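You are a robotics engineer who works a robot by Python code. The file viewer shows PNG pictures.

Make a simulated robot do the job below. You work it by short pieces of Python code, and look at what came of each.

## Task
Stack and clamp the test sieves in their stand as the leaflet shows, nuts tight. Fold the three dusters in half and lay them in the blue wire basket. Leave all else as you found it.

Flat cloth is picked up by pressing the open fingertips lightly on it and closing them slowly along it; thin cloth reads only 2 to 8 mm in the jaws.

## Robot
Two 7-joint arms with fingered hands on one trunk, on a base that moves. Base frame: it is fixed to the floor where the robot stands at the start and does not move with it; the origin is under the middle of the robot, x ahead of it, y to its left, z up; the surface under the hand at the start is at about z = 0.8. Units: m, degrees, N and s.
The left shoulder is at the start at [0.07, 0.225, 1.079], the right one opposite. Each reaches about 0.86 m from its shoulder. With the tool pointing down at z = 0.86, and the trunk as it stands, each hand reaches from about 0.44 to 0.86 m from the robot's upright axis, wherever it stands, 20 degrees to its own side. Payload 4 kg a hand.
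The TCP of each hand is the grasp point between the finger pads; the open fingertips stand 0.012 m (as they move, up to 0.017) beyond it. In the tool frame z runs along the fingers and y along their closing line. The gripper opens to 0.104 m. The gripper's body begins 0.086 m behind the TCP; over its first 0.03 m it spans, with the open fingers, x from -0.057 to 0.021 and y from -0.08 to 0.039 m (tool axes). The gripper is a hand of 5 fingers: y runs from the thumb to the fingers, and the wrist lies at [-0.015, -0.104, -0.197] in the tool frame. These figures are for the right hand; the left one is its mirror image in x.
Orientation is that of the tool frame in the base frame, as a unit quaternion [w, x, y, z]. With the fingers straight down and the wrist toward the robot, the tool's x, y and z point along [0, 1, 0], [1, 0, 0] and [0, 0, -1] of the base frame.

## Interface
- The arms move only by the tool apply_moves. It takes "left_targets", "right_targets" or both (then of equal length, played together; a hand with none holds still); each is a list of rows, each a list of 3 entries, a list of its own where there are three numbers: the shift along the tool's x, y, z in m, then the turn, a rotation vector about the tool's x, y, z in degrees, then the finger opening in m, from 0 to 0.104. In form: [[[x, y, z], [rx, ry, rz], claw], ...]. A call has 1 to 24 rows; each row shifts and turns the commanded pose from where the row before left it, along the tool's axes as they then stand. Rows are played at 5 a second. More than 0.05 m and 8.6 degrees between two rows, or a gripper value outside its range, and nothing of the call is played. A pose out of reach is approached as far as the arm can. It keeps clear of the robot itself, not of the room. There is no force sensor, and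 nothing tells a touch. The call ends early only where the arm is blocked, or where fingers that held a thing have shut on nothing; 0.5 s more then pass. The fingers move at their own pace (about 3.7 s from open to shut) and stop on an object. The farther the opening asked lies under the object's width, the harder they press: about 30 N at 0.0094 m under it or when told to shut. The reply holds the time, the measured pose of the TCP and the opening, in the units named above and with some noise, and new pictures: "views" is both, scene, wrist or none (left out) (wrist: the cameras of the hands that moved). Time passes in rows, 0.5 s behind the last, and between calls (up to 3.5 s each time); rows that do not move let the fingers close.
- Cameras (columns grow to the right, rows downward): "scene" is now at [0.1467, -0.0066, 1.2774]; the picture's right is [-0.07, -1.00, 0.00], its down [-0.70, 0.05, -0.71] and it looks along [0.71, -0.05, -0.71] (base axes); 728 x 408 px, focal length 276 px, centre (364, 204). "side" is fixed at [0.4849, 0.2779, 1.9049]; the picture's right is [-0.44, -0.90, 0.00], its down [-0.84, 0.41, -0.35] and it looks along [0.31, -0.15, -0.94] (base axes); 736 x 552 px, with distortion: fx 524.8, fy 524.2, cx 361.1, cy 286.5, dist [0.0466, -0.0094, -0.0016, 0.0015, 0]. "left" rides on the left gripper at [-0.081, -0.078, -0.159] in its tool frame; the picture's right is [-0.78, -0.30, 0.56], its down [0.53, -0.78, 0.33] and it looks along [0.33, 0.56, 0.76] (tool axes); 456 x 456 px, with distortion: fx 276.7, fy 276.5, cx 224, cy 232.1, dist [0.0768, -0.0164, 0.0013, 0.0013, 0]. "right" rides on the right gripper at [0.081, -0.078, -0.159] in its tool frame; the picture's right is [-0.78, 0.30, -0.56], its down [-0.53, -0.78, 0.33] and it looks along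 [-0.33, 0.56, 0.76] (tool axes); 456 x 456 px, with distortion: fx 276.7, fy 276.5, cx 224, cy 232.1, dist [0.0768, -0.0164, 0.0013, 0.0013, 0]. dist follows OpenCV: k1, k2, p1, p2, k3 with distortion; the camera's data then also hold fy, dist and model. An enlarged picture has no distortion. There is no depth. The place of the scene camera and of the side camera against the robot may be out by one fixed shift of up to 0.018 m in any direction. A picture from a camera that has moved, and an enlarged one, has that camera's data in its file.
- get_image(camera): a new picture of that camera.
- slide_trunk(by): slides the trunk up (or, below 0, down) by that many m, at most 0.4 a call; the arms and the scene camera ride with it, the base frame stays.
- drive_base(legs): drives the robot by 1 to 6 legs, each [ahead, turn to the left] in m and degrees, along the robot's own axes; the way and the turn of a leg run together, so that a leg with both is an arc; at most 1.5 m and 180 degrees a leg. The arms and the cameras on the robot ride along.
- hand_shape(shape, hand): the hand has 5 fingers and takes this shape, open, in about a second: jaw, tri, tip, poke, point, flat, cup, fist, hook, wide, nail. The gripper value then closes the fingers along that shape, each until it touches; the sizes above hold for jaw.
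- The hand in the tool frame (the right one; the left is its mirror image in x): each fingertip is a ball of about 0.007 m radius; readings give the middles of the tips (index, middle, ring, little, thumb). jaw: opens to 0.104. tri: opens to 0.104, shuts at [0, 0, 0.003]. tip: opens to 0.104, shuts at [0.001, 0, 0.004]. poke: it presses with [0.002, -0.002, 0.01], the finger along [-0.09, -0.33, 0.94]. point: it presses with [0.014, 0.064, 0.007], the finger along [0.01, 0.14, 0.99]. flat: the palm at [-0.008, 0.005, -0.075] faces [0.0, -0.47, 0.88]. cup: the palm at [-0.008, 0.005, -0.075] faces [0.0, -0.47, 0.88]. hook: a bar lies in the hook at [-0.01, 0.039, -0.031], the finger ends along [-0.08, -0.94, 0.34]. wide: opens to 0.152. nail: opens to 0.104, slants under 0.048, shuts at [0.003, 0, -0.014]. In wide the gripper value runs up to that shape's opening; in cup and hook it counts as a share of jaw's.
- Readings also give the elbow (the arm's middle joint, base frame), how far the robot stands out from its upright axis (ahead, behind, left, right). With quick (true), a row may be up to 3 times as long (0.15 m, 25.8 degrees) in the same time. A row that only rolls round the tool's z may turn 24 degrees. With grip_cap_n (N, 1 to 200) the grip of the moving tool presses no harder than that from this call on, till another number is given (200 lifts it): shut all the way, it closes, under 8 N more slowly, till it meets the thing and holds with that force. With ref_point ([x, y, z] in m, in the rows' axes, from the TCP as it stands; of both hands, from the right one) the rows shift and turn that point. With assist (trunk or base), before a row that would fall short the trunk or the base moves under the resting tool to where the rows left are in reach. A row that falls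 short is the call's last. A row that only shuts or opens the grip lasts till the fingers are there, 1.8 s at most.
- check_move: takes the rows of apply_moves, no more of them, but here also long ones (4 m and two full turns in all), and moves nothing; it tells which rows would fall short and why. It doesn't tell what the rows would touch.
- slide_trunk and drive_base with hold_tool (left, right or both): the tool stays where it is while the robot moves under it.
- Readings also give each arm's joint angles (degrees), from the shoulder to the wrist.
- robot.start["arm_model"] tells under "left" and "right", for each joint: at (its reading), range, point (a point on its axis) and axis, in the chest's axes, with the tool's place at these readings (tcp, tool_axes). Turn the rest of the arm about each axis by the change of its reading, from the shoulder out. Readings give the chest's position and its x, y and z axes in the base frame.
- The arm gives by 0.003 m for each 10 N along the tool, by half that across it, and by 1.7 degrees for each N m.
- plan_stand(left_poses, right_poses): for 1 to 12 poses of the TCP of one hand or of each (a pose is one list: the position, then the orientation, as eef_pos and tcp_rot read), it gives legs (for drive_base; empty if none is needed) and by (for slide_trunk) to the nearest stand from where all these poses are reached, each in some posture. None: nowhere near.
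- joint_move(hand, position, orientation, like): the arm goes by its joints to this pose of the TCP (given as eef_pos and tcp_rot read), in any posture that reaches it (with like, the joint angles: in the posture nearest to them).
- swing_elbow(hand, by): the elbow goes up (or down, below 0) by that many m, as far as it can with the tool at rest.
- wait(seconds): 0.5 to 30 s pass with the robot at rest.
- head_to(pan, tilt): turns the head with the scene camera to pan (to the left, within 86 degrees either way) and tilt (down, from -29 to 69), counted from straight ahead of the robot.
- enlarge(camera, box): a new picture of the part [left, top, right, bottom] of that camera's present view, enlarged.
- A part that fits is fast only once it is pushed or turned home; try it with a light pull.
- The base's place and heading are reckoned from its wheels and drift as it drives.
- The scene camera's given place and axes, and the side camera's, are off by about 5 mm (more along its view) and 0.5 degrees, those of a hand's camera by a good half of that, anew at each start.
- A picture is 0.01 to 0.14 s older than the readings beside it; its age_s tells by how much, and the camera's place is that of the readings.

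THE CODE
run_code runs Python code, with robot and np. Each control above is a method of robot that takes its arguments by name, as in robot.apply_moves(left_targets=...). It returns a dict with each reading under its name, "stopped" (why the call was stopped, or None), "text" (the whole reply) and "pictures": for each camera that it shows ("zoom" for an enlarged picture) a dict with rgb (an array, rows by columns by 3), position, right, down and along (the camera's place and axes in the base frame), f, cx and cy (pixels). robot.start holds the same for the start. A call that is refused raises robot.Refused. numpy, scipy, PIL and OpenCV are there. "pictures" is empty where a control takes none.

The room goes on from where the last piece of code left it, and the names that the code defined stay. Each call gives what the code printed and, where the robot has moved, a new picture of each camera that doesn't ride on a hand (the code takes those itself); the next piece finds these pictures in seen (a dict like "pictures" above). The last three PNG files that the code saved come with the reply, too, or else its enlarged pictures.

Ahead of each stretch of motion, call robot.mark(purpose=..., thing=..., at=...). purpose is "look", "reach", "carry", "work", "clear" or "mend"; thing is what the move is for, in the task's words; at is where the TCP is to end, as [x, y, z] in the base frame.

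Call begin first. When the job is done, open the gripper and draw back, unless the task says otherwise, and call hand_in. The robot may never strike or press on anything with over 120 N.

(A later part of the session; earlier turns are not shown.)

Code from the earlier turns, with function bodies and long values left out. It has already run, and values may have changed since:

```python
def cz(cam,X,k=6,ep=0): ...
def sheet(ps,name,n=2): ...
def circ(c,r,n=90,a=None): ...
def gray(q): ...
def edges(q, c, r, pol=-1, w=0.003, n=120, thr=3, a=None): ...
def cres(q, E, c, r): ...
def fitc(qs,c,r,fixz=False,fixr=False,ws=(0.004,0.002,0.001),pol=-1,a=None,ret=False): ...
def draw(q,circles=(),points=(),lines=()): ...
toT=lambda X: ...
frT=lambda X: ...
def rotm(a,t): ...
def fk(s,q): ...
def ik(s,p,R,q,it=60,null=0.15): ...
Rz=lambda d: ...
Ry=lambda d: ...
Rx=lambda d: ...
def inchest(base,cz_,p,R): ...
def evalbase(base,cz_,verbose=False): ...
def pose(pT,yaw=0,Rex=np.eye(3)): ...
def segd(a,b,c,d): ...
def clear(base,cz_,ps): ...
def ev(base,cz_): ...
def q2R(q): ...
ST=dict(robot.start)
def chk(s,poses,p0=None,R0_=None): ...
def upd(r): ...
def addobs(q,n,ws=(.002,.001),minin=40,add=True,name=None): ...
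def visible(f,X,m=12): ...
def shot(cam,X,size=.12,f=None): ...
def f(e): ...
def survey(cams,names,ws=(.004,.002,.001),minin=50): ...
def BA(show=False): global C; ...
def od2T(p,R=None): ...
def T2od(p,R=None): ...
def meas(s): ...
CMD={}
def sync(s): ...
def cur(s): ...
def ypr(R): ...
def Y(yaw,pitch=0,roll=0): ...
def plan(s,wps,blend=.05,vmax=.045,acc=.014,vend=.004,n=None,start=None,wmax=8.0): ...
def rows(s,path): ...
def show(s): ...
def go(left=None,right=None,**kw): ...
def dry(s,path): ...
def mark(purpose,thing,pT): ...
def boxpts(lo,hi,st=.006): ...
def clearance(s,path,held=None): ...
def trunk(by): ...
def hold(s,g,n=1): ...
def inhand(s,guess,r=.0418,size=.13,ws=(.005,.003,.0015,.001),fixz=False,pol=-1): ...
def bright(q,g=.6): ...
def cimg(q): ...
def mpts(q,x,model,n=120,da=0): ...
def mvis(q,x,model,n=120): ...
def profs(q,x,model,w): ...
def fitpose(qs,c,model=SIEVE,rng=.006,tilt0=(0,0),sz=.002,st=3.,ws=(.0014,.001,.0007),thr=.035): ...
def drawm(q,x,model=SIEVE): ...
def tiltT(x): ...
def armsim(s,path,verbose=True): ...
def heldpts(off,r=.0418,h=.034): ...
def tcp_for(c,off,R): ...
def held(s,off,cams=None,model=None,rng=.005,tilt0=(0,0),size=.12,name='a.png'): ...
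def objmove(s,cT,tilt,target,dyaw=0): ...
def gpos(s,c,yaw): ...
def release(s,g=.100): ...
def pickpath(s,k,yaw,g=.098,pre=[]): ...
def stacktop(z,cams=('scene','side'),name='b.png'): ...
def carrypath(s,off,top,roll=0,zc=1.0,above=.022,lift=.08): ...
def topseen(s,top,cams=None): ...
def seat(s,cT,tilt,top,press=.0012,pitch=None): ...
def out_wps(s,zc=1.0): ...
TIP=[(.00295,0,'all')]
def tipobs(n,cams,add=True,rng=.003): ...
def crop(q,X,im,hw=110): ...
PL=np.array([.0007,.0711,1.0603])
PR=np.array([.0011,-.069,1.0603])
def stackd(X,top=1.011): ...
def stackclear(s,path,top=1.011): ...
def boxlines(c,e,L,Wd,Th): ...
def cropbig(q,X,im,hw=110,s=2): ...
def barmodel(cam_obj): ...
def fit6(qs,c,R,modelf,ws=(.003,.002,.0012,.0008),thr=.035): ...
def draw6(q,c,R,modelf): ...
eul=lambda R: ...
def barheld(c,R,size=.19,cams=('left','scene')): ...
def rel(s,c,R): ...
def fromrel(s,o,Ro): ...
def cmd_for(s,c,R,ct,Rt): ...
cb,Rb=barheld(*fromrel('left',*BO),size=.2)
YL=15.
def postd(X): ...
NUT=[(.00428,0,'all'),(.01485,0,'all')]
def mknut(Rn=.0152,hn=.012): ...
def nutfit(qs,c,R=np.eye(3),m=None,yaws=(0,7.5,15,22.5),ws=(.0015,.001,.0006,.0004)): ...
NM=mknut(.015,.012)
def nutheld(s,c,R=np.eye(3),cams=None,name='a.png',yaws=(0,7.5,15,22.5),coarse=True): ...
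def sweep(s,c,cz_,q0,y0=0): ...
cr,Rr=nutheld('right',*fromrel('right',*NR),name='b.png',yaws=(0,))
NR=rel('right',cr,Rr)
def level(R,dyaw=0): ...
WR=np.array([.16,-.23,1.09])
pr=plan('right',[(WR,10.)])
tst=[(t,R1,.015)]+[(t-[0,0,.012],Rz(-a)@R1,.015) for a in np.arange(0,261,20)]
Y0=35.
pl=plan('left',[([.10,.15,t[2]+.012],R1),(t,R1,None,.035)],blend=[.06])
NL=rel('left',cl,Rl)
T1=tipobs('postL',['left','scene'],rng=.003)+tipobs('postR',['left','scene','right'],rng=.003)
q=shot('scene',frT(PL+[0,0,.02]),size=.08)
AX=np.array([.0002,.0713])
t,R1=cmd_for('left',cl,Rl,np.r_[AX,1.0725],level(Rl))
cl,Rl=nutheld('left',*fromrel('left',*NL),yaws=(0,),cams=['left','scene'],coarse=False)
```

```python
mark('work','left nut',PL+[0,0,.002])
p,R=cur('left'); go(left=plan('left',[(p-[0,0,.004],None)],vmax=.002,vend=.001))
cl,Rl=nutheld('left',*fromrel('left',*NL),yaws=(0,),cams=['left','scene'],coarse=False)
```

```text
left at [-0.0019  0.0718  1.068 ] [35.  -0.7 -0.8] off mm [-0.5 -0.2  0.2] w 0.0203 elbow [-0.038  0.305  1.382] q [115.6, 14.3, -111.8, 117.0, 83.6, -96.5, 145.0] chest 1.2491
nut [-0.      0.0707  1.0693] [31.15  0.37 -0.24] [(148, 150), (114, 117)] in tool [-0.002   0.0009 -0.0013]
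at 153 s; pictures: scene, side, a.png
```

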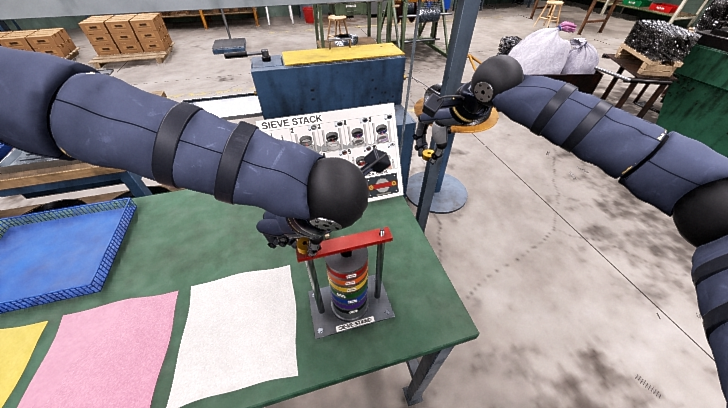

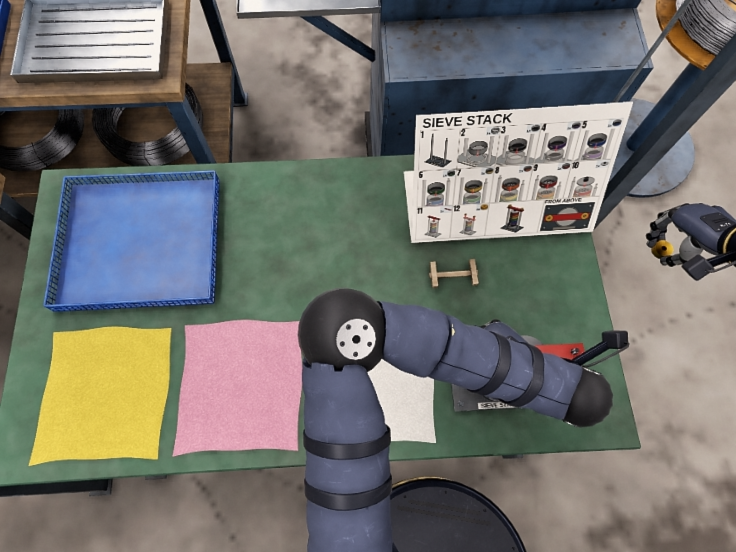

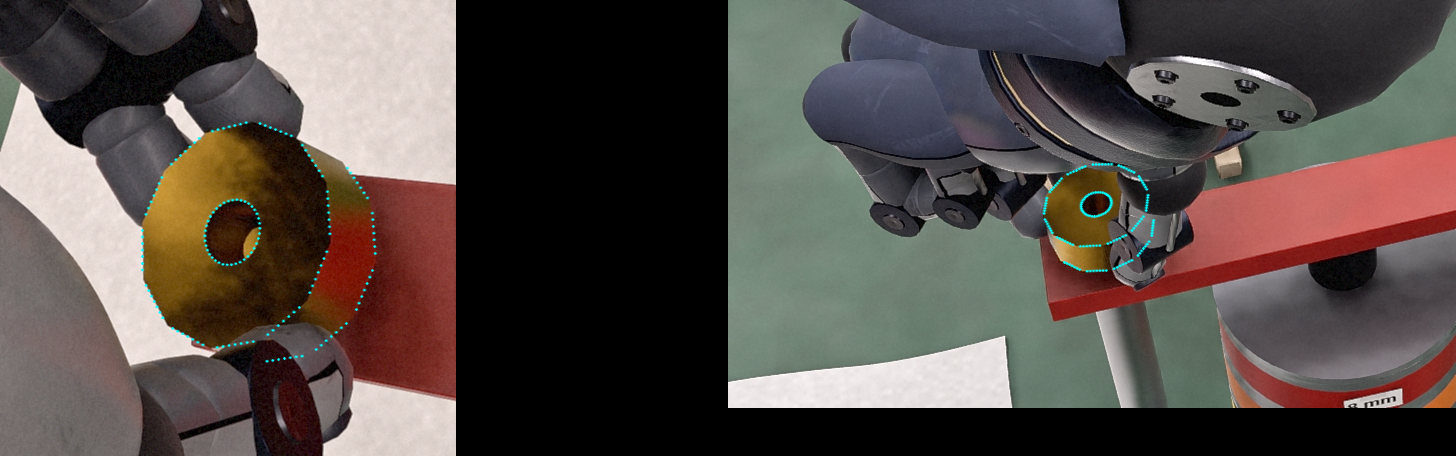

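```python
p,R=cur('left'); go(left=plan('left',[(p-[0,0,.002],None)],vmax=.002,vend=.001))
cl,Rl=nutheld('left',*fromrel('left',*NL),yaws=(0,),cams=['left','scene'],coarse=False)
```

```text
left at [-0.0021  0.0719  1.0669] [35.  -0.7 -0.8] off mm [-0.7 -0.   1.1] w 0.0203 elbow [-0.038  0.305  1.382] q [115.4, 14.3, -111.8, 117.0, 83.5, -96.5, 145.1] chest 1.2491
nut [-0.0004  0.0709  1.0683] [31.12  0.22 -0.33] [(144, 145), (119, 119)] in tool [-0.0018  0.0008 -0.0014]
at 154 s; pictures: scene, side, a.png
```

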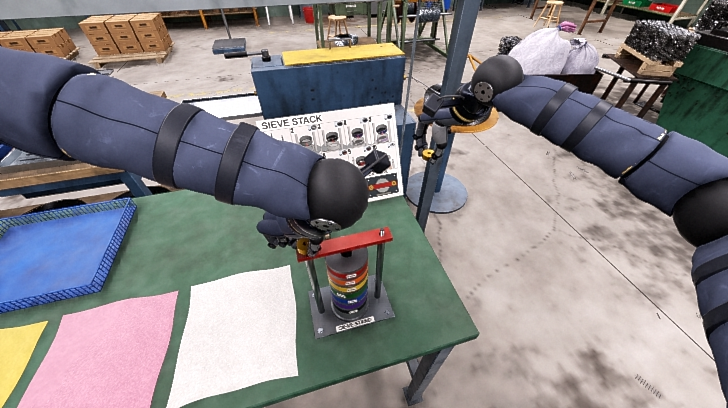

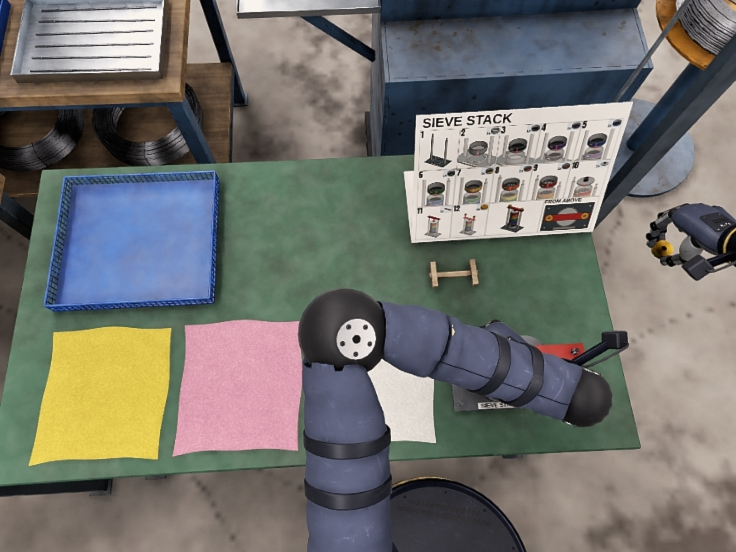

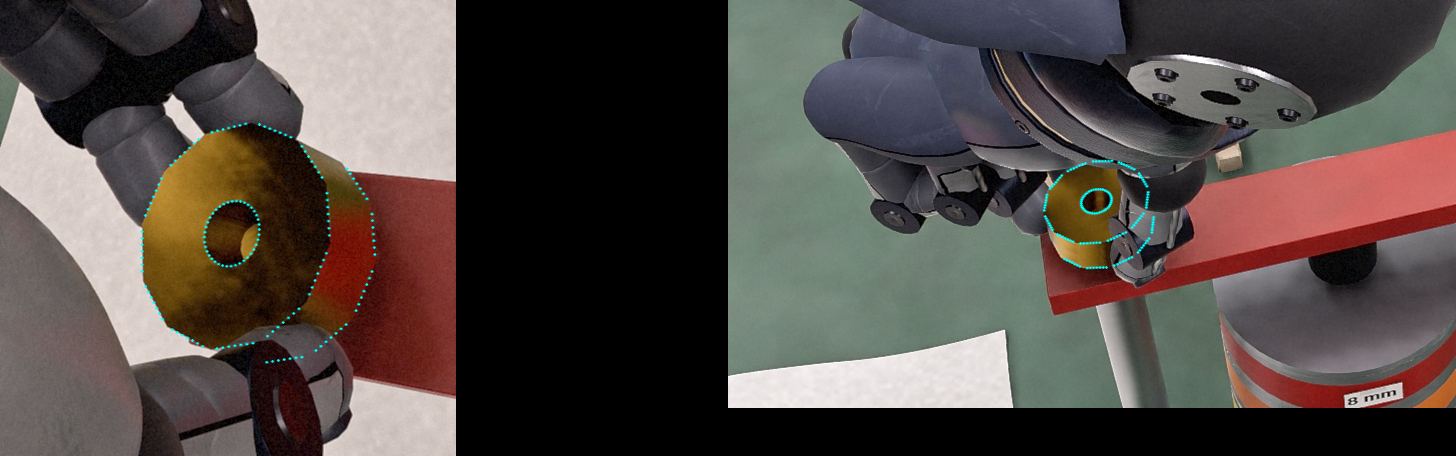

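```python
def twist(s,ax,deg,dz,step=8.3):
    p,R=cur(s); n=int(np.ceil(abs(deg)/step)); a=np.r_[ax,0]; g=CMD[s][2]
    return [(a+Rz(deg*k/n)@(p-a)+[0,0,dz*k/n],Rz(deg*k/n)@R,g) for k in range(1,n+1)]
NL=rel('left',cl,Rl); axc=cl[:2]+(cur('left')[0]-meas('left')[0])[:2]; print(axc)
pa=twist('left',axc,-198,-.0012); dry('left',pa); armsim('left',pa)
go(left=pa); print(ST['left_fingertips'])
cl,Rl=nutheld('left',*fromrel('left',*NL),yaws=(0,-7,7),cams=['left','scene'],coarse=False)
```

```text
[0.0003 0.071 ]
left 24 rows: every row is in reach
forearm clear mm 176.0 row 23 joint margin 13.0 err 0.0 lowest elbow 1.284 end q [ 97.  26. -99.  85. 134. -89. -95.] elbow [-0.018  0.367  1.284]
left at [0.0011 0.0675 1.0655] [-162.8   -0.9   -0.2] off mm [-0.4 -2.   0.9] w 0.0214 elbow [-0.018  0.368  1.278] q [95.8, 26.4, -96.7, 84.6, 133.4, -89.3, -94.6] chest 1.2497
[[-0.0082, 0.0183, 0.0038], [0.0072, 0.0157, 0.0032], [0.0246, -0.0051, -0.0654], [0.037, -0.0058, -0.0699], [-0.0009, -0.0177, 0.0035]]
nut [-0.0015  0.0692  1.0679] [-162.73   -0.14   -0.24] [(143, 148), (51, 51)] in tool [-0.0024  0.0021 -0.0023]
at 159 s; pictures: scene, side, a.png
```

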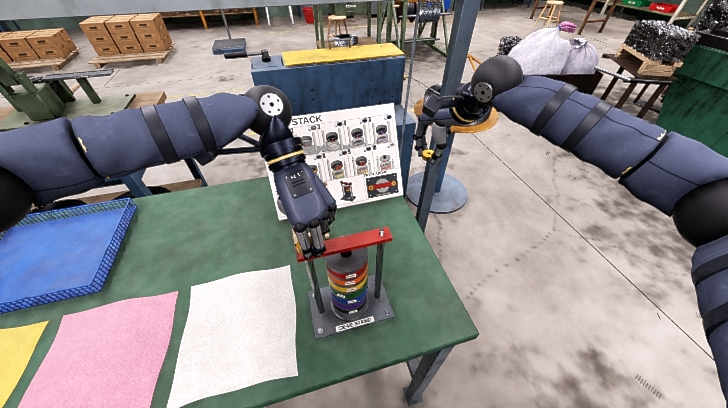

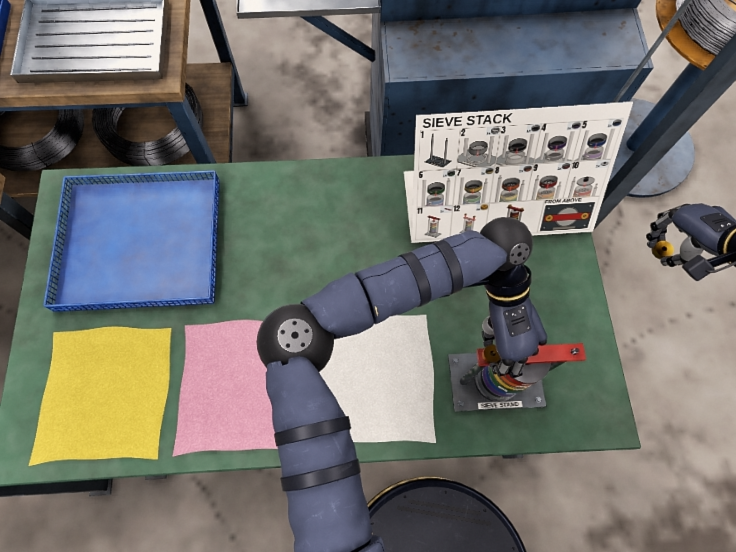

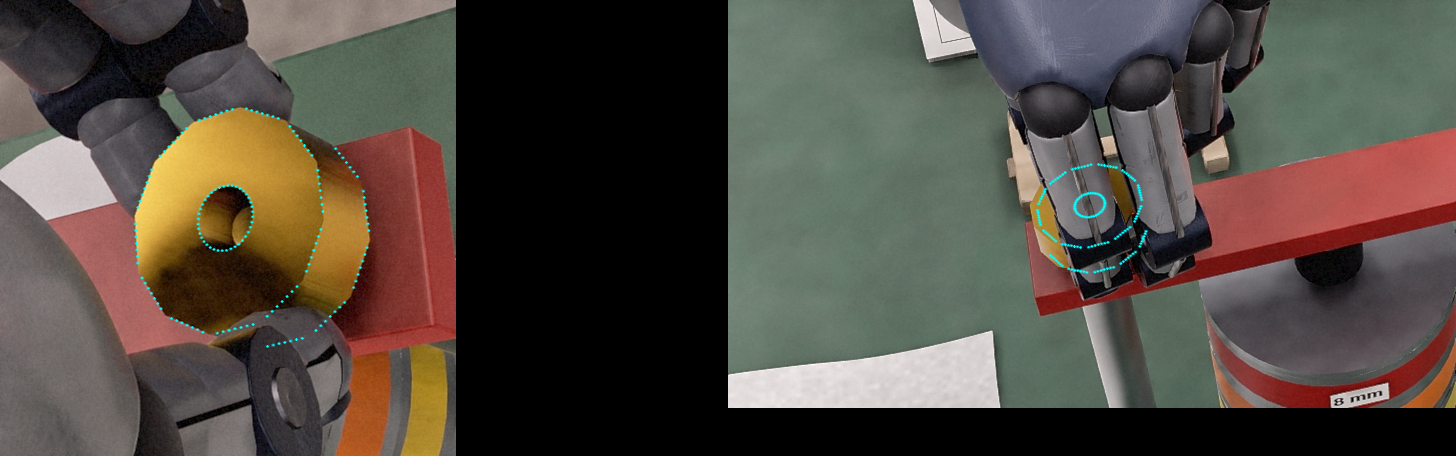

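```python
p,R=meas('left'); camc=p+R@[-.088,-.089,-.174]
qa=shot('scene',frT(camc),size=.25); qb=shot('side',frT(camc),size=.25)
sheet([draw(bright(qa,.7),points=[frT(camc),frT(p+R@[-.081,-.078,-.159])]),draw(bright(qb,.7),points=[frT(camc)])],'a.png')
def camarm(s,path):
    q=np.radians(ST[s+'_joint angles']); cp,Rc=od2T(ST['chest position'],np.array(ST['chest axes']).T); out=[]
    for p,R,g in path:
        q,e,mg,ps=ik(s,Rc.T@(p-cp),Rc.T@R,q,it=20,null=0.0); W=ps@Rc.T+cp; c=p+R@[-.088 if s=='left' else .088,-.089,-.174]
        fa=W[5]+(W[4]-W[5])*np.linspace(.2,1.3,30)[:,None]; out.append((ypr(R)[0],round(np.linalg.norm(fa-c,axis=1).min(),3),round(mg),round(e,3)))
    return out
print(camarm('left',twist('left',axc,240,0,step=15)))
```

```text
[(np.float64(-148.0), np.float64(0.046), 31, np.float64(0.0)), (np.float64(-133.0), np.float64(0.068), 32, np.float64(0.0)), (np.float64(-118.0), np.float64(0.088), 36, np.float64(0.0)), (np.float64(-103.0), np.float64(0.103), 35, np.float64(0.0)), (np.float64(-88.0), np.float64(0.116), 29, np.float64(0.0)), (np.float64(-73.0), np.float64(0.127), 23, np.float64(0.0)), (np.float64(-58.0), np.float64(0.137), 18, np.float64(0.0)), (np.float64(-43.0), np.float64(0.144), 15, np.float64(0.0)), (np.float64(-28.0), np.float64(0.148), 13, np.float64(0.0)), (np.float64(-13.0), np.float64(0.148), 14, np.float64(0.0)), (np.float64(2.0), np.float64(0.145), 16, np.float64(0.0)), (np.float64(17.0), np.float64(0.141), 21, np.float64(0.0)), (np.float64(32.0), np.float64(0.135), 22, np.float64(0.0)), (np.float64(47.0), np.float64(0.13), 17, np.float64(0.0)), (np.float64(62.0), np.float64(0.124), 9, np.float64(0.0)), (np.float64(77.0), np.float64(0.118), 0, np.float64(0.001))]
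at 159 s; pictures: a.png
```

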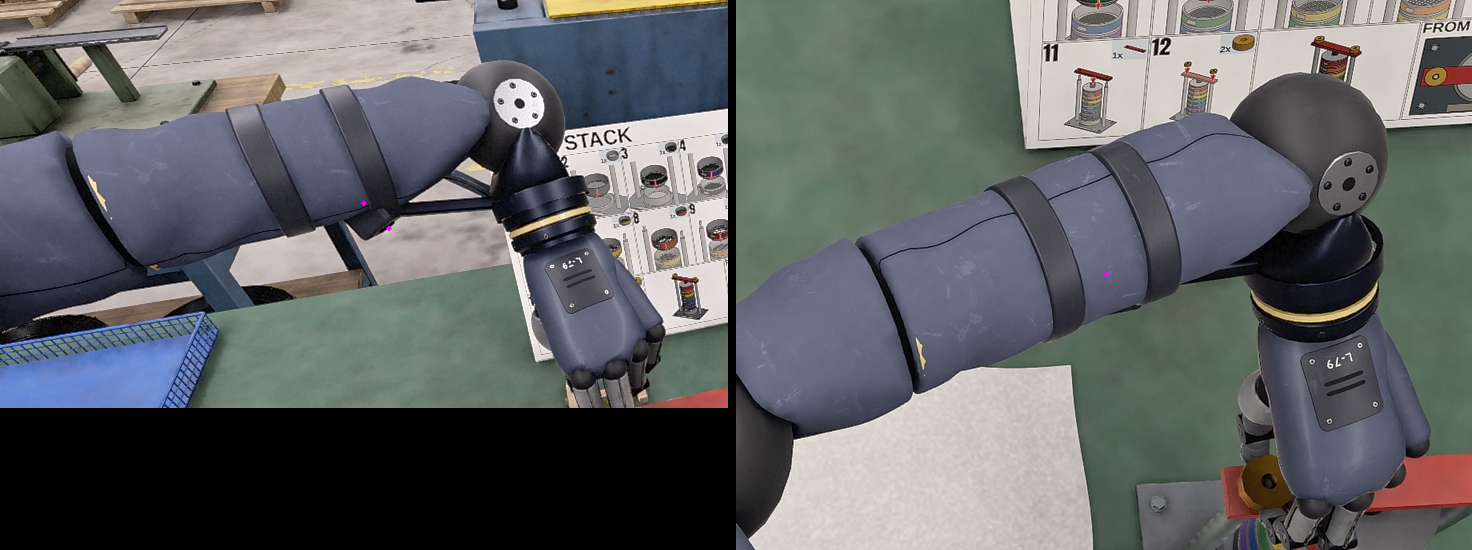

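```python
def rollp(s,deg,step,dz=0,start=None,g=None):
    p,R,g0=(*cur(s),CMD[s][2]) if start is None else start; g=g0 if g is None else g
    n=int(np.ceil(abs(deg)/step))+1; w=np.ones(n); w[0]=w[-1]=.5; f=np.cumsum(w)/w.sum()
    return [(p+[0,0,dz*k],Rz(deg*k)@R,g) for k in f]
AXL=np.array([-.0005,.0703])
go(left=hold('left',.046,1))
p,R=cur('left'); st=(np.r_[AXL,1.0650],Y(ypr(R)[0]+7),.046)
pa=[st]+rollp('left',55-ypr(st[1])[0],22,start=st); go(left=pa)
def nutz(n,z,cams):
    c=np.r_[(PL if n=='L' else PR)[:2],z]; out=[]
    for cm in cams:
        q=shot(cm,frT(c),size=.06); c1=c if cm in('scene','side') else toT(fitpose([q],frT(c),NUT,rng=.003,sz=1e-5,st=.01)[0][:3])
        cc,RR,i=nutfit([q],c1)
        d=cc-toT(q['position']); k=(c[:2]-toT(q['position'])[:2])@d[:2]/(d[:2]@d[:2]); zz=(toT(q['position'])+k*d)[2]
        print(cm,'nut',cc,eul(RR),i,'z on the axis',round(zz,4)); out.append(draw6(q,cc,RR,NM))
    sheet(out,'a.png',3)
nutz('L',1.0678,['left','scene'])
```

```text
left at [0.0017 0.0686 1.0634] [-162.8   -0.6   -0.7] off mm [ 0.1 -1.  -1.2] w 0.0468 elbow [-0.017  0.368  1.278] q [95.7, 26.2, -96.8, 84.6, 133.1, -89.5, -94.4] chest 1.2497
left at [-0.001  0.07   1.064] [55.1 -0.1  0.1] off mm [-0.5 -0.3 -1. ] w 0.047 elbow [-0.041  0.275  1.386] q [115.9, 8.9, -114.3, 107.6, 95.9, -99.2, 157.6] chest 1.2503
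left nut [-0.001   0.0718  1.0669] [-13.66  -0.26  -0.4 ] [(155, 156)] z on the axis 1.0683
scene nut [-0.001   0.0711  1.0686] [17.17  0.29  0.23] [(146, 147)] z on the axis 1.0665
at 164 s; pictures: scene, side, a.png
```

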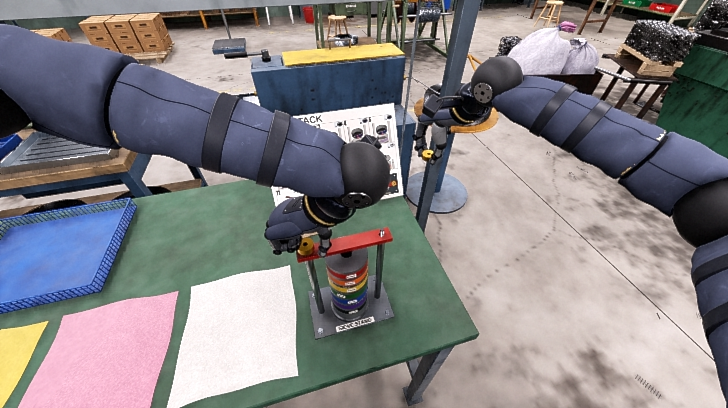

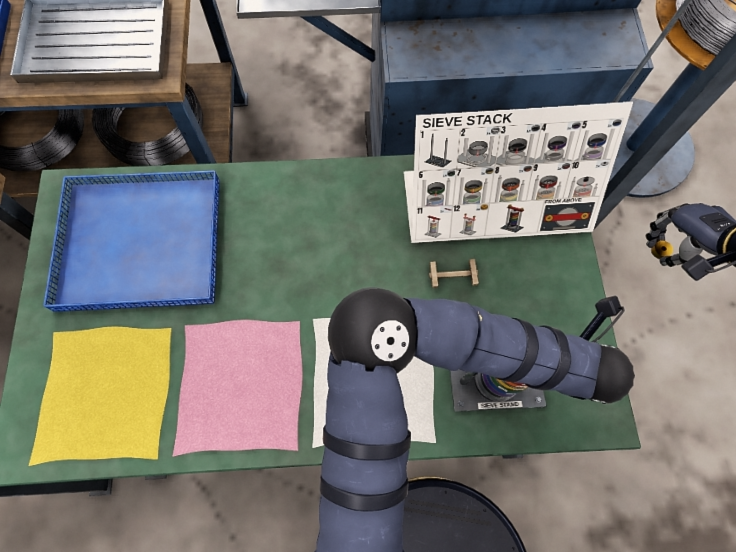

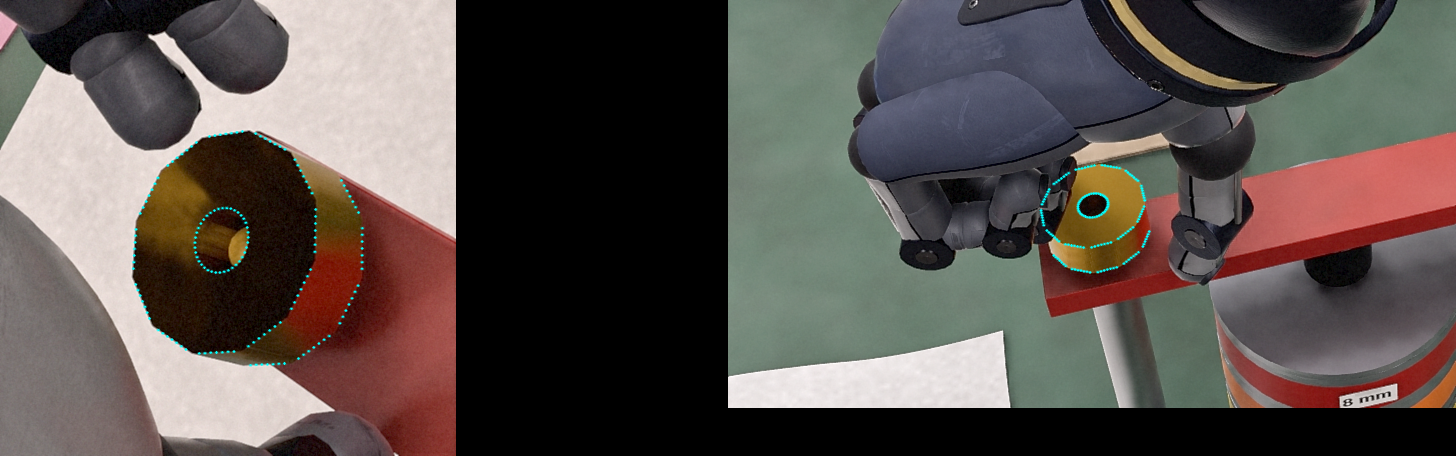

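```python
def stroke(s,deg=185,dz=-.0006,cap=15,step=17,back=True,g=.014):
    go(**{s:hold(s,g,1)},grip_cap_n=cap)
    try: go(**{s:rollp(s,-deg,step,dz)})
    except robot.Refused as e:
        print('refused',e); p,R=cur(s); go(**{s:[(p+[0,0,dz],R,g)]+rollp(s,-deg,step,start=(p+[0,0,dz],R,g))})
    if back: go(**{s:hold(s,.045,1)}); go(**{s:rollp(s,deg,22)})
stroke('left',dz=-.0002)
nutz('L',1.066,['left','scene'])
```

```text
left at [-0.0006  0.0693  1.0636] [54.8 -0.1  0.1] off mm [-0.1 -1.  -1.4] w 0.0229 elbow [-0.041  0.275  1.386] q [115.8, 8.9, -114.3, 107.6, 95.7, -99.0, 157.3] chest 1.2503
left at [-0.0004  0.0704  1.0633] [-129.8   -0.4    0.1] off mm [ 0.1  0.1 -1.5] w 0.0221 elbow [-0.036  0.43   1.276] q [95.9, 37.6, -96.2, 98.2, 127.6, -68.3, -65.3] chest 1.2506
left at [-0.0001  0.0693  1.0641] [-129.9    0.1    0.1] off mm [ 0.4 -1.  -0.7] w 0.045 elbow [-0.035  0.429  1.277] q [96.0, 37.4, -96.2, 98.2, 127.4, -68.5, -65.0] chest 1.2506
left at [-0.0004  0.0697  1.0636] [55.1 -0.1 -0.1] off mm [ 0.1 -0.6 -1.2] w 0.0452 elbow [-0.034  0.28   1.371] q [112.8, 10.1, -111.2, 107.6, 93.4, -102.5, 158.0] chest 1.2501
left nut [-0.0011  0.0715  1.0663] [13.32  0.02 -0.5 ] [(149, 150)] z on the axis 1.0672
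scene nut [-0.0012  0.0708  1.0681] [13.62  0.18  0.12] [(140, 141)] z on the axis 1.0657
at 172 s; pictures: scene, side, a.png
```

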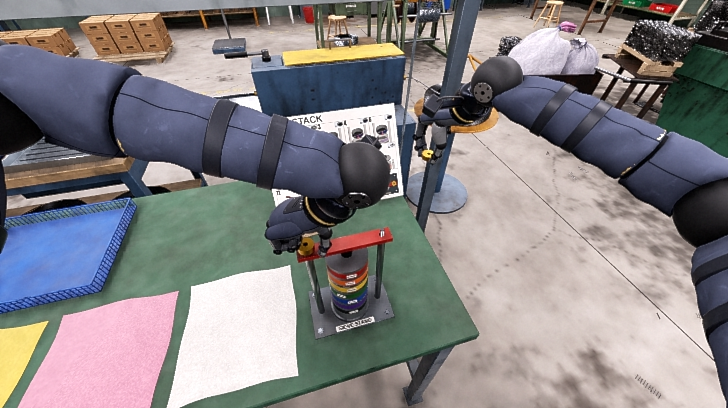

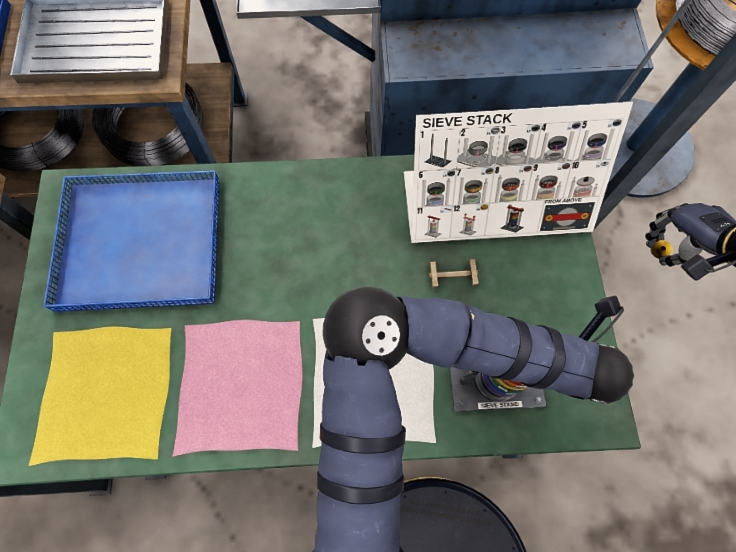

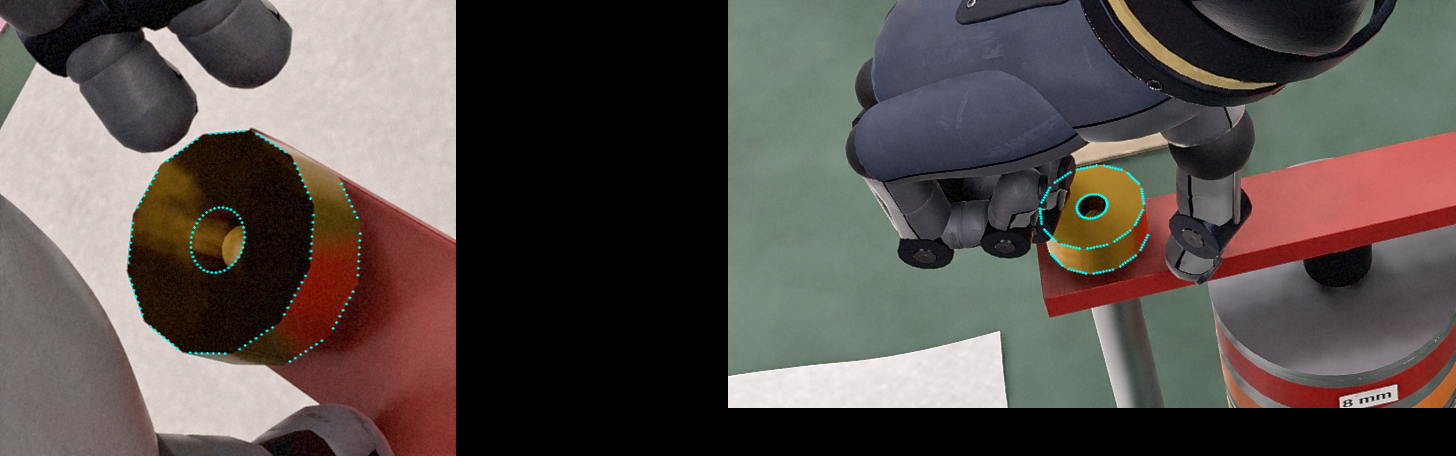

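```python
import io,contextlib
def quiet(f,*a,**k):
    b=io.StringIO()
    try:
        with contextlib.redirect_stdout(b): return f(*a,**k)
    except Exception:
        print(b.getvalue()); raise
def nutrel(s,name=None):
    p,R=meas(s); c,Rn=quiet(nutheld,s,p+R@[-.001,.001,-.002],name=name); return c,(eul(Rn)[0]-ypr(R)[0])%30,eul(Rn)[0]%30
w30=lambda a:(a+15)%30-15
def screw(s,n,deg=185,dz=-.0007,cap=15,first_closed=False):
    for k in range(n):
        if not(first_closed and k==0): quiet(go,**{s:hold(s,.014,1)},grip_cap_n=cap)
        c0,r0,y0=nutrel(s); quiet(go,**{s:rollp(s,-deg,17,dz)}); c1,r1,y1=nutrel(s,'a.png')
        p,R=meas(s); pc,Rc=cur(s); slip=w30(r1-r0)
        print(k,'z',c0[2].round(4),c1[2].round(4),'slip mod30',round(slip,1),'off',((p-pc)*1000).round(1),'yaw lag',round(ypr(R)[0]-ypr(Rc)[0],1),'w',ST[s+'_gripper_width'])
        if abs(slip)>5 or abs(ypr(R)[0]-ypr(Rc)[0])>.6: return False
        quiet(go,**{s:hold(s,.045,1)}); quiet(go,**{s:rollp(s,deg,22)})
        c2,r2,y2=nutrel(s,'b.png'); print('   open: nut',c2,'yaw',round(y2,1),'tcp z',meas(s)[0][2].round(4))
        if k>0 and c2[2]>zlast-.0002: return False
        zlast=c2[2]
    return True
screw('left',3)
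```

```text
0 z 1.0664 1.0665 slip mod30 3.1 off [-0.3 -0.6 -1.3] yaw lag -0.2 w 0.0211
   open: nut [-0.0008  0.0717  1.0654] yaw 10.0 tcp z 1.0627
1 z 1.0656 1.0655 slip mod30 1.9 off [-0.1 -0.7 -1.4] yaw lag -0.1 w 0.0212
   open: nut [-0.0008  0.0717  1.065 ] yaw 5.9 tcp z 1.0623
2 z 1.0653 1.0651 slip mod30 0.8 off [ 0.1 -0.8 -1.3] yaw lag 0.0 w 0.0212
   open: nut [-0.0009  0.0716  1.0643] yaw 0.9 tcp z 1.0611
at 198 s; pictures: scene, side, a.png, b.png
```

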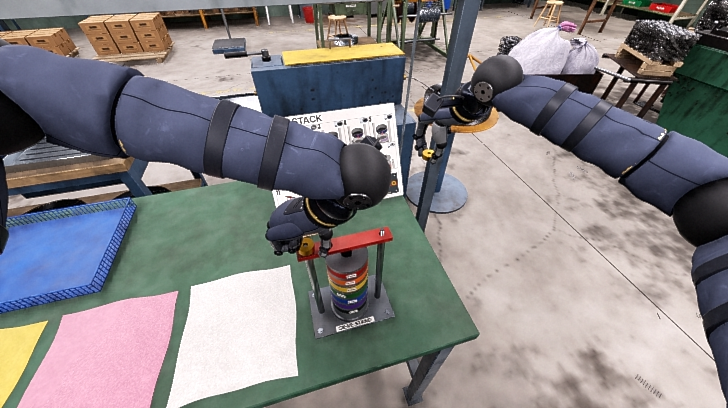

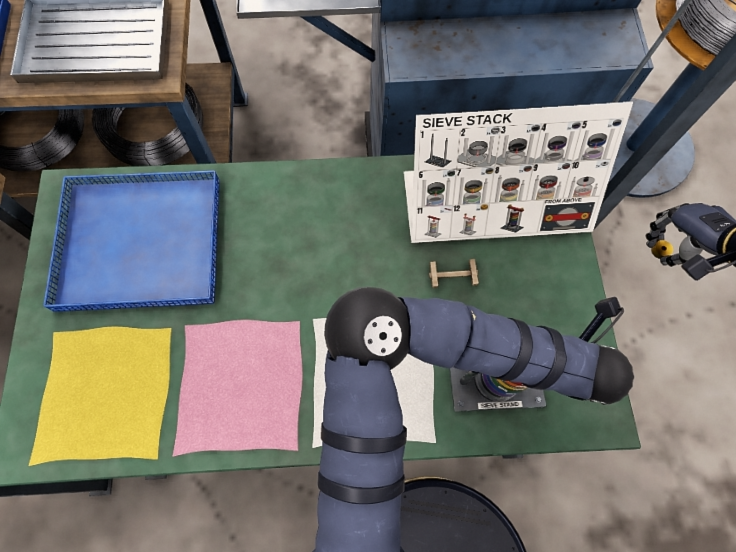

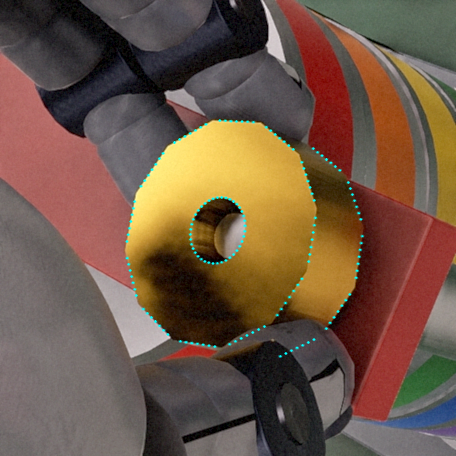

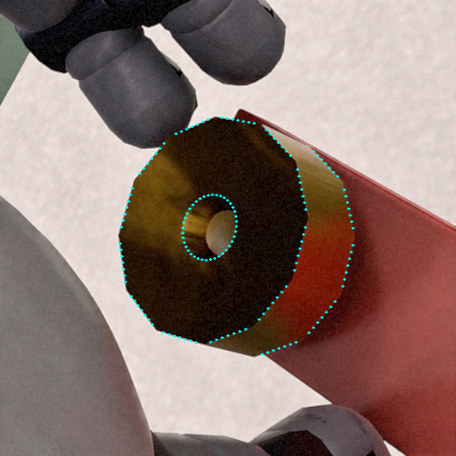

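```python
print(screw('left',3,dz=-.0003)); show('left')
```

```text
STOPPED stopped in row 11 (left hand): the held thing left the tool; the commanded pose is now the measured one
t: 203.2
left_eef_pos: [0.5545, -0.0264, 1.0627]
left_tcp_rot: [0.008, 0.912, -0.409, 0.006]
left_gripper_width: 0.0158
left_shape: tri
left_fingertips: [[-0.0115, 0.0164, 0.0061], [0.0078, 0.0151, 0.0046], [0.0246, -0.0073, -0.0562], [0.0364, -0.0082, -0.062], [-0.003, -0.0216, 0.0037]]
left_joint angles: [98.6, 41.8, -99.2, 105.1, 121.8, -56.8, -48.6]
left_elbow: [0.67, 0.344, 1.285]
right_eef_pos: [0.5728, -0.3621, 1.0901]
right_tcp_rot: [0.001, 0.791, 0.612, 0.0]
right_gripper_width: 0.0202
right_shape: tri
right_fingertips: [[0.0076, 0.0141, 0.003], [-0.0083, 0.0156, 0.0032], [-0.0253, -0.0036, -0.065], [-0.0368, -0.0064, -0.0705], [-0.0002, -0.0193, 0.0028]]
right_joint angles: [86.6, 
left at [0.0023 0.0679 1.0627] [-113.6   -0.6    1. ] off mm [ 2.8 -2.4  0.3] w 0.0158 elbow [-0.048  0.453  1.285] q [98.6, 41.8, -99.2, 105.1, 121.8, -56.8, -48.6] chest 1.2492

Traceback (most recent call last):
  File "code74", line 2, in <module>
    print(screw('left',3,dz=-.0003)); show('left')
          ~~~~~^^^^^^^^^^^^^^^^^^^^
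  File "code73", line 15, in screw
    c0,r0,y0=nutrel(s); quiet(go,**{s:rollp(s,-deg,17,dz)}); c1,r1,y1=nutrel(s,'a.png')
                        ~~~~~^^^^^^^^^^^^^^^^^^^^^^^^^^^^^^
  File "code73", line 6, in quiet
    with contextlib.redirect_stdout(b): return f(*a,**k)
                                               ~^^^^^^^^
  File "code21", line 56, in go
    if bad: raise RuntimeError('move ended early')
            ^^^^^^^^^^^^^^^^^^^^^^^^^^^^^^^^^^^^^^
RuntimeError: move ended early
at 203 s; pictures: scene, side, 721_zoom.png
```

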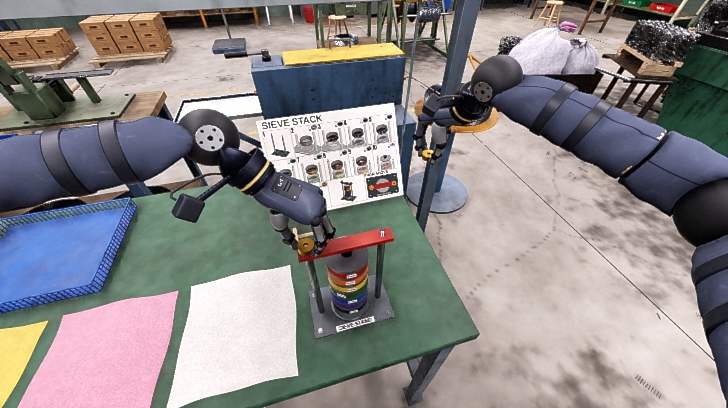

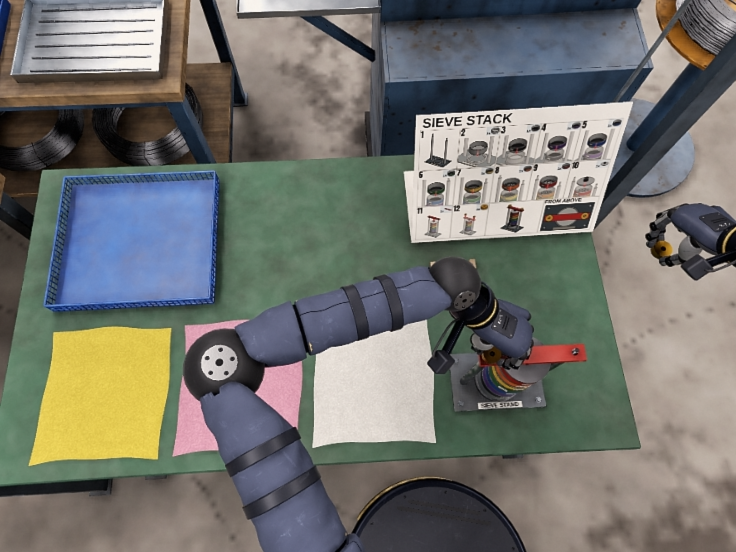

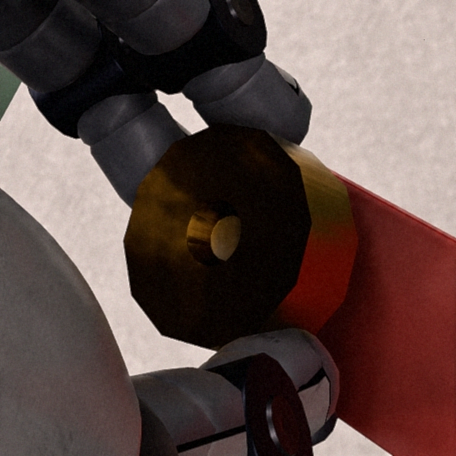

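```python
sync('left'); show('left')
nutz('L',1.0638,['left','scene','side'])
cb,Rb=fit6([shot('scene',frT(cb),size=.125),shot('side',frT(cb),size=.14)],cb,Rb,barmodel)[:2]; print(cb,eul(Rb))
sheet([bright(shot('left',frT(PL),size=.11),.7),bright(shot('scene',frT(PL),size=.08),.7)],'b.png')
```

```text
left at [0.0023 0.0679 1.0627] [-113.6   -0.6    1. ] off mm [0. 0. 0.] w 0.0158 elbow [-0.048  0.453  1.285] q [98.6, 41.8, -99.2, 105.1, 121.8, -56.8, -48.6] chest 1.2492
left nut [-0.0005  0.0687  1.064 ] [17.33  0.39 -0.11] [(153, 156)] z on the axis 1.0665
scene nut [-0.0003  0.0709  1.0645] [17.54 -0.54  0.79] [(152, 152)] z on the axis 1.0633
side nut [0.0004 0.0718 1.0646] [17.12  0.04  0.33] [(113, 114)] z on the axis 1.0625
[-0.      0.0002  1.046 ] [ 0.09  0.23 -0.09]
at 203 s; pictures: b.png
```

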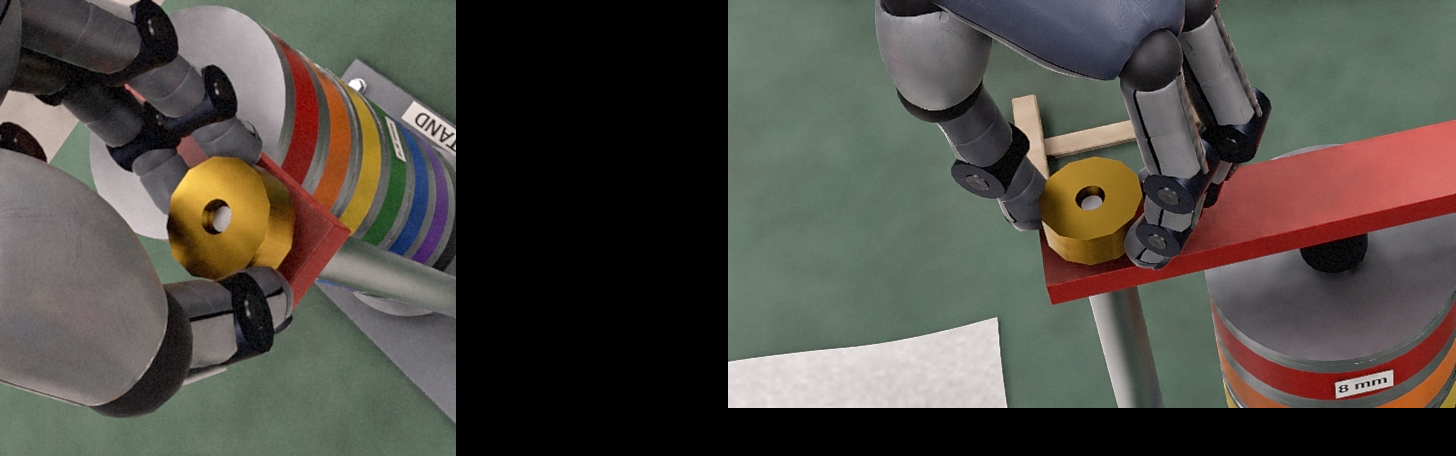

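```python
quiet(go,left=hold('left',.044,1))
p,R=cur('left'); st=(np.r_[AXL+[0,0],1.0622],Y(ypr(R)[0]+7),.044)
go(left=[st]+rollp('left',40,20,start=st))
c0,r0,y0=nutrel('left'); print('nut yaw',y0,c0)
go(left=hold('left',0.,1),grip_cap_n=30); c0,r0,y0=nutrel('left'); print('gripped: nut yaw',y0,ST['left_fingertips'])
def nudge(s,deg):
    try: quiet(go,**{s:rollp(s,-deg,7)})
    except RuntimeError: sync(s)
    c,r,y=nutrel(s,'a.png'); p,R=meas(s); pc,Rc=cur(s); tips=np.array(ST[s+'_fingertips'])[[0,1,4],:2]
    print('hand',ypr(R)[0],'lag',round(ypr(R)[0]-ypr(Rc)[0],1),'nut yaw',round(y,1),'z',c[2].round(4),'off',((p-pc)*1000).round(1),'w',ST[s+'_gripper_width'],tips.ravel()); return y
y1=nudge('left',22)
```

```text
left at [-0.0015  0.0706  1.0625] [-66.5   0.3   0.1] off mm [-1.   0.3  0.3] w 0.0455 elbow [-0.07   0.468  1.347] q [114.9, 43.7, -116.6, 123.6, 81.8, -39.5, 30.4] chest 1.2494
nut yaw 17.27 [0.0003 0.0692 1.064 ]
left at [-0.0018  0.0707  1.0624] [-66.6   0.3   0.1] off mm [-1.3  0.4  0.2] w 0.0214 elbow [-0.069  0.467  1.347] q [114.8, 43.7, -116.6, 123.6, 82.0, -39.5, 30.1] chest 1.2494
gripped: nut yaw 19.17 [[-0.0087, 0.0165, 0.0041], [0.0081, 0.0189, 0.004], [0.0252, -0.0071, -0.0605], [0.0363, -0.0063, -0.0656], [-0.001, -0.0186, 0.0041]]
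hand -88.4 lag 0.2 nut yaw 3.3 z 1.0642 off [-1.   0.4  0. ] w 0.022 [-0.0077  0.0168  0.0086  0.0175 -0.002  -0.0179]
at 210 s; pictures: scene, side, a.png
```

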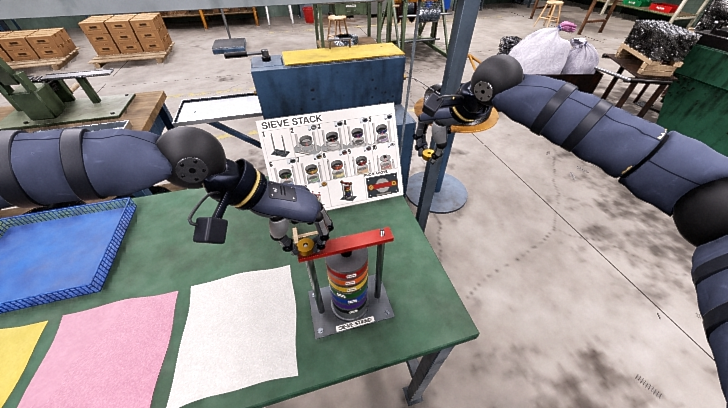

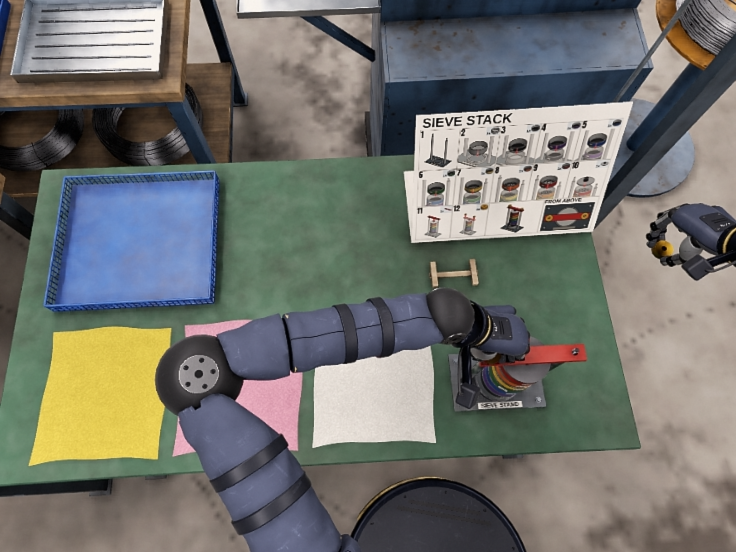

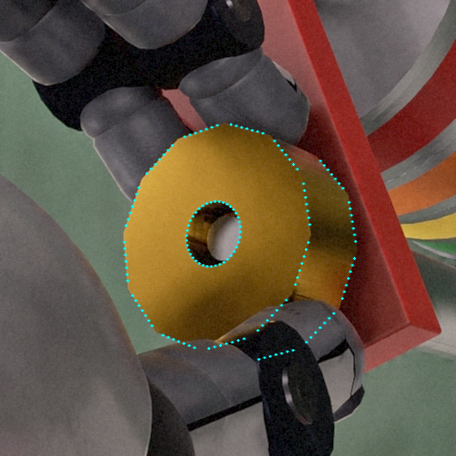

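```python
y2=nudge('left',20); print('followed',(y1-y2)%30)
if 10<(y1-y2)%30<27: y3=nudge('left',20); print('followed',(y2-y3)%30)
```

```text
hand -108.6 lag 0.0 nut yaw 7.7 z 1.0644 off [-1.2  1.   0. ] w 0.0216 [-0.0093  0.0164  0.0085  0.0181  0.0003 -0.0173]
followed 25.63
hand -128.4 lag 0.2 nut yaw 19.1 z 1.0644 off [-1.   1.4 -0.1] w 0.0203 [-0.0078  0.0155  0.0085  0.0181  0.0003 -0.0173]
followed 18.61
at 212 s; pictures: scene, side, a.png
```

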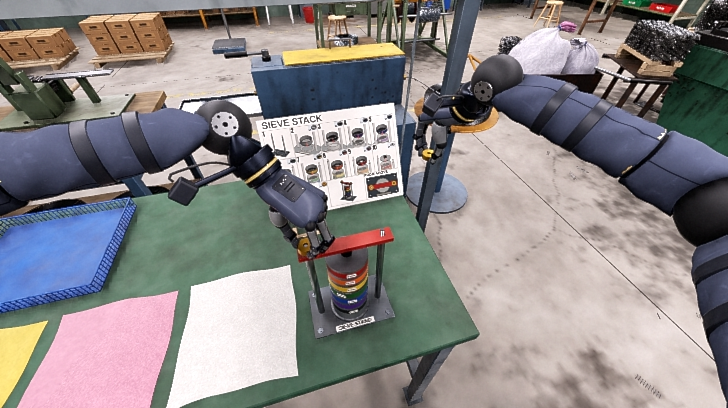

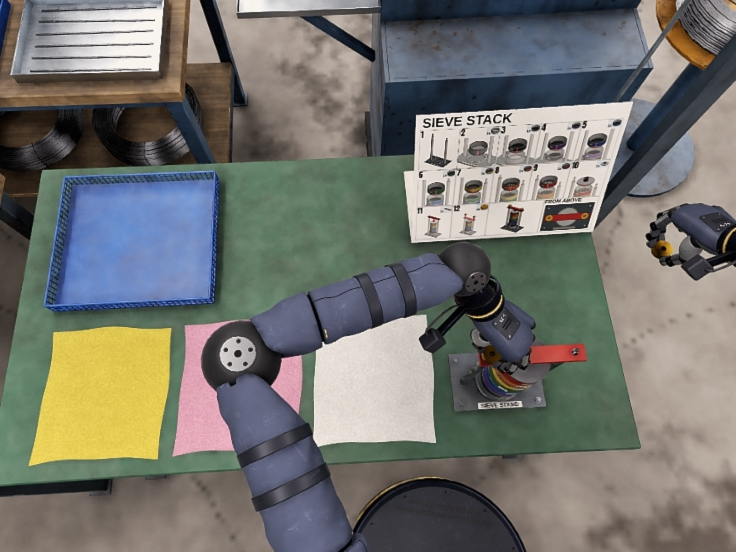

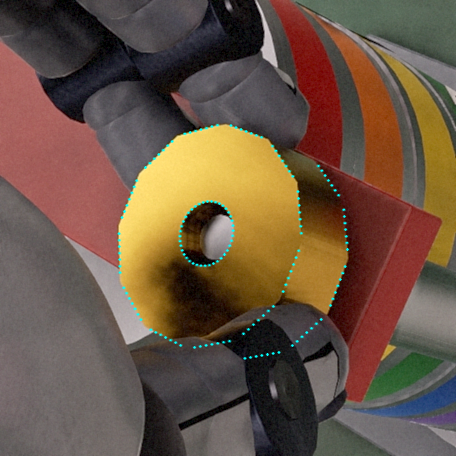

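```python
def scenez(n,z):
    c=np.r_[(PL if n=='L' else PR)[:2],z]; q=shot('scene',frT(c),size=.06); cc,RR,i=nutfit([q],c); cam=toT(q['position'])
    d=cc-cam; k=(c[:2]-cam[:2])@d[:2]/(d[:2]@d[:2]); sheet([draw6(q,cc,RR,NM)],'b.png'); return round(float((cam+k*d)[2]),4),round(eul(RR)[0]%30,1),i
def back(s,to,ax,z):
    quiet(go,**{s:hold(s,.045,1)}); p,R=cur(s); st=(np.r_[ax,z],Y(ypr(R)[0]+6),.045)
    quiet(go,**{s:[st]+rollp(s,(to-ypr(st[1])[0])%360,22,start=st)})
def turn(s,deg,dz,cap=25,step=17):
    quiet(go,**{s:hold(s,0.,1)},grip_cap_n=cap); c0,r0,y0=nutrel(s)
    try: quiet(go,**{s:rollp(s,-deg,step,dz)})
    except RuntimeError: sync(s)
    c1,r1,y1=nutrel(s,'a.png'); p,R=meas(s); pc,Rc=cur(s); tips=np.array(ST[s+'_fingertips'])[[0,1,4],:2]
    print('turned to',ypr(R)[0],'slip mod30',round(w30(r1-r0),1),'lag',round(ypr(R)[0]-ypr(Rc)[0],1),'off',((p-pc)*1000).round(1),'w',ST[s+'_gripper_width'],tips.ravel()); return w30(r1-r0),ypr(R)[0]-ypr(Rc)[0]
back('left',55,AXL,1.0615); print(scenez('L',1.0635),nutrel('left'))
sl,lag=turn('left',185,-.0005)
```

```text
(1.0629, np.float64(19.6), [(142, 142)]) (array([-0.0009,  0.0717,  1.0636]), np.float64(24.17), np.float64(19.57))
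turned to -129.9 slip mod30 -1.4 lag 0.1 off [ 0.3 -0.2  0.6] w 0.0202 [-0.0089  0.0172  0.0092  0.017   0.0001 -0.0188]
at 222 s; pictures: scene, side, b.png, a.png
```

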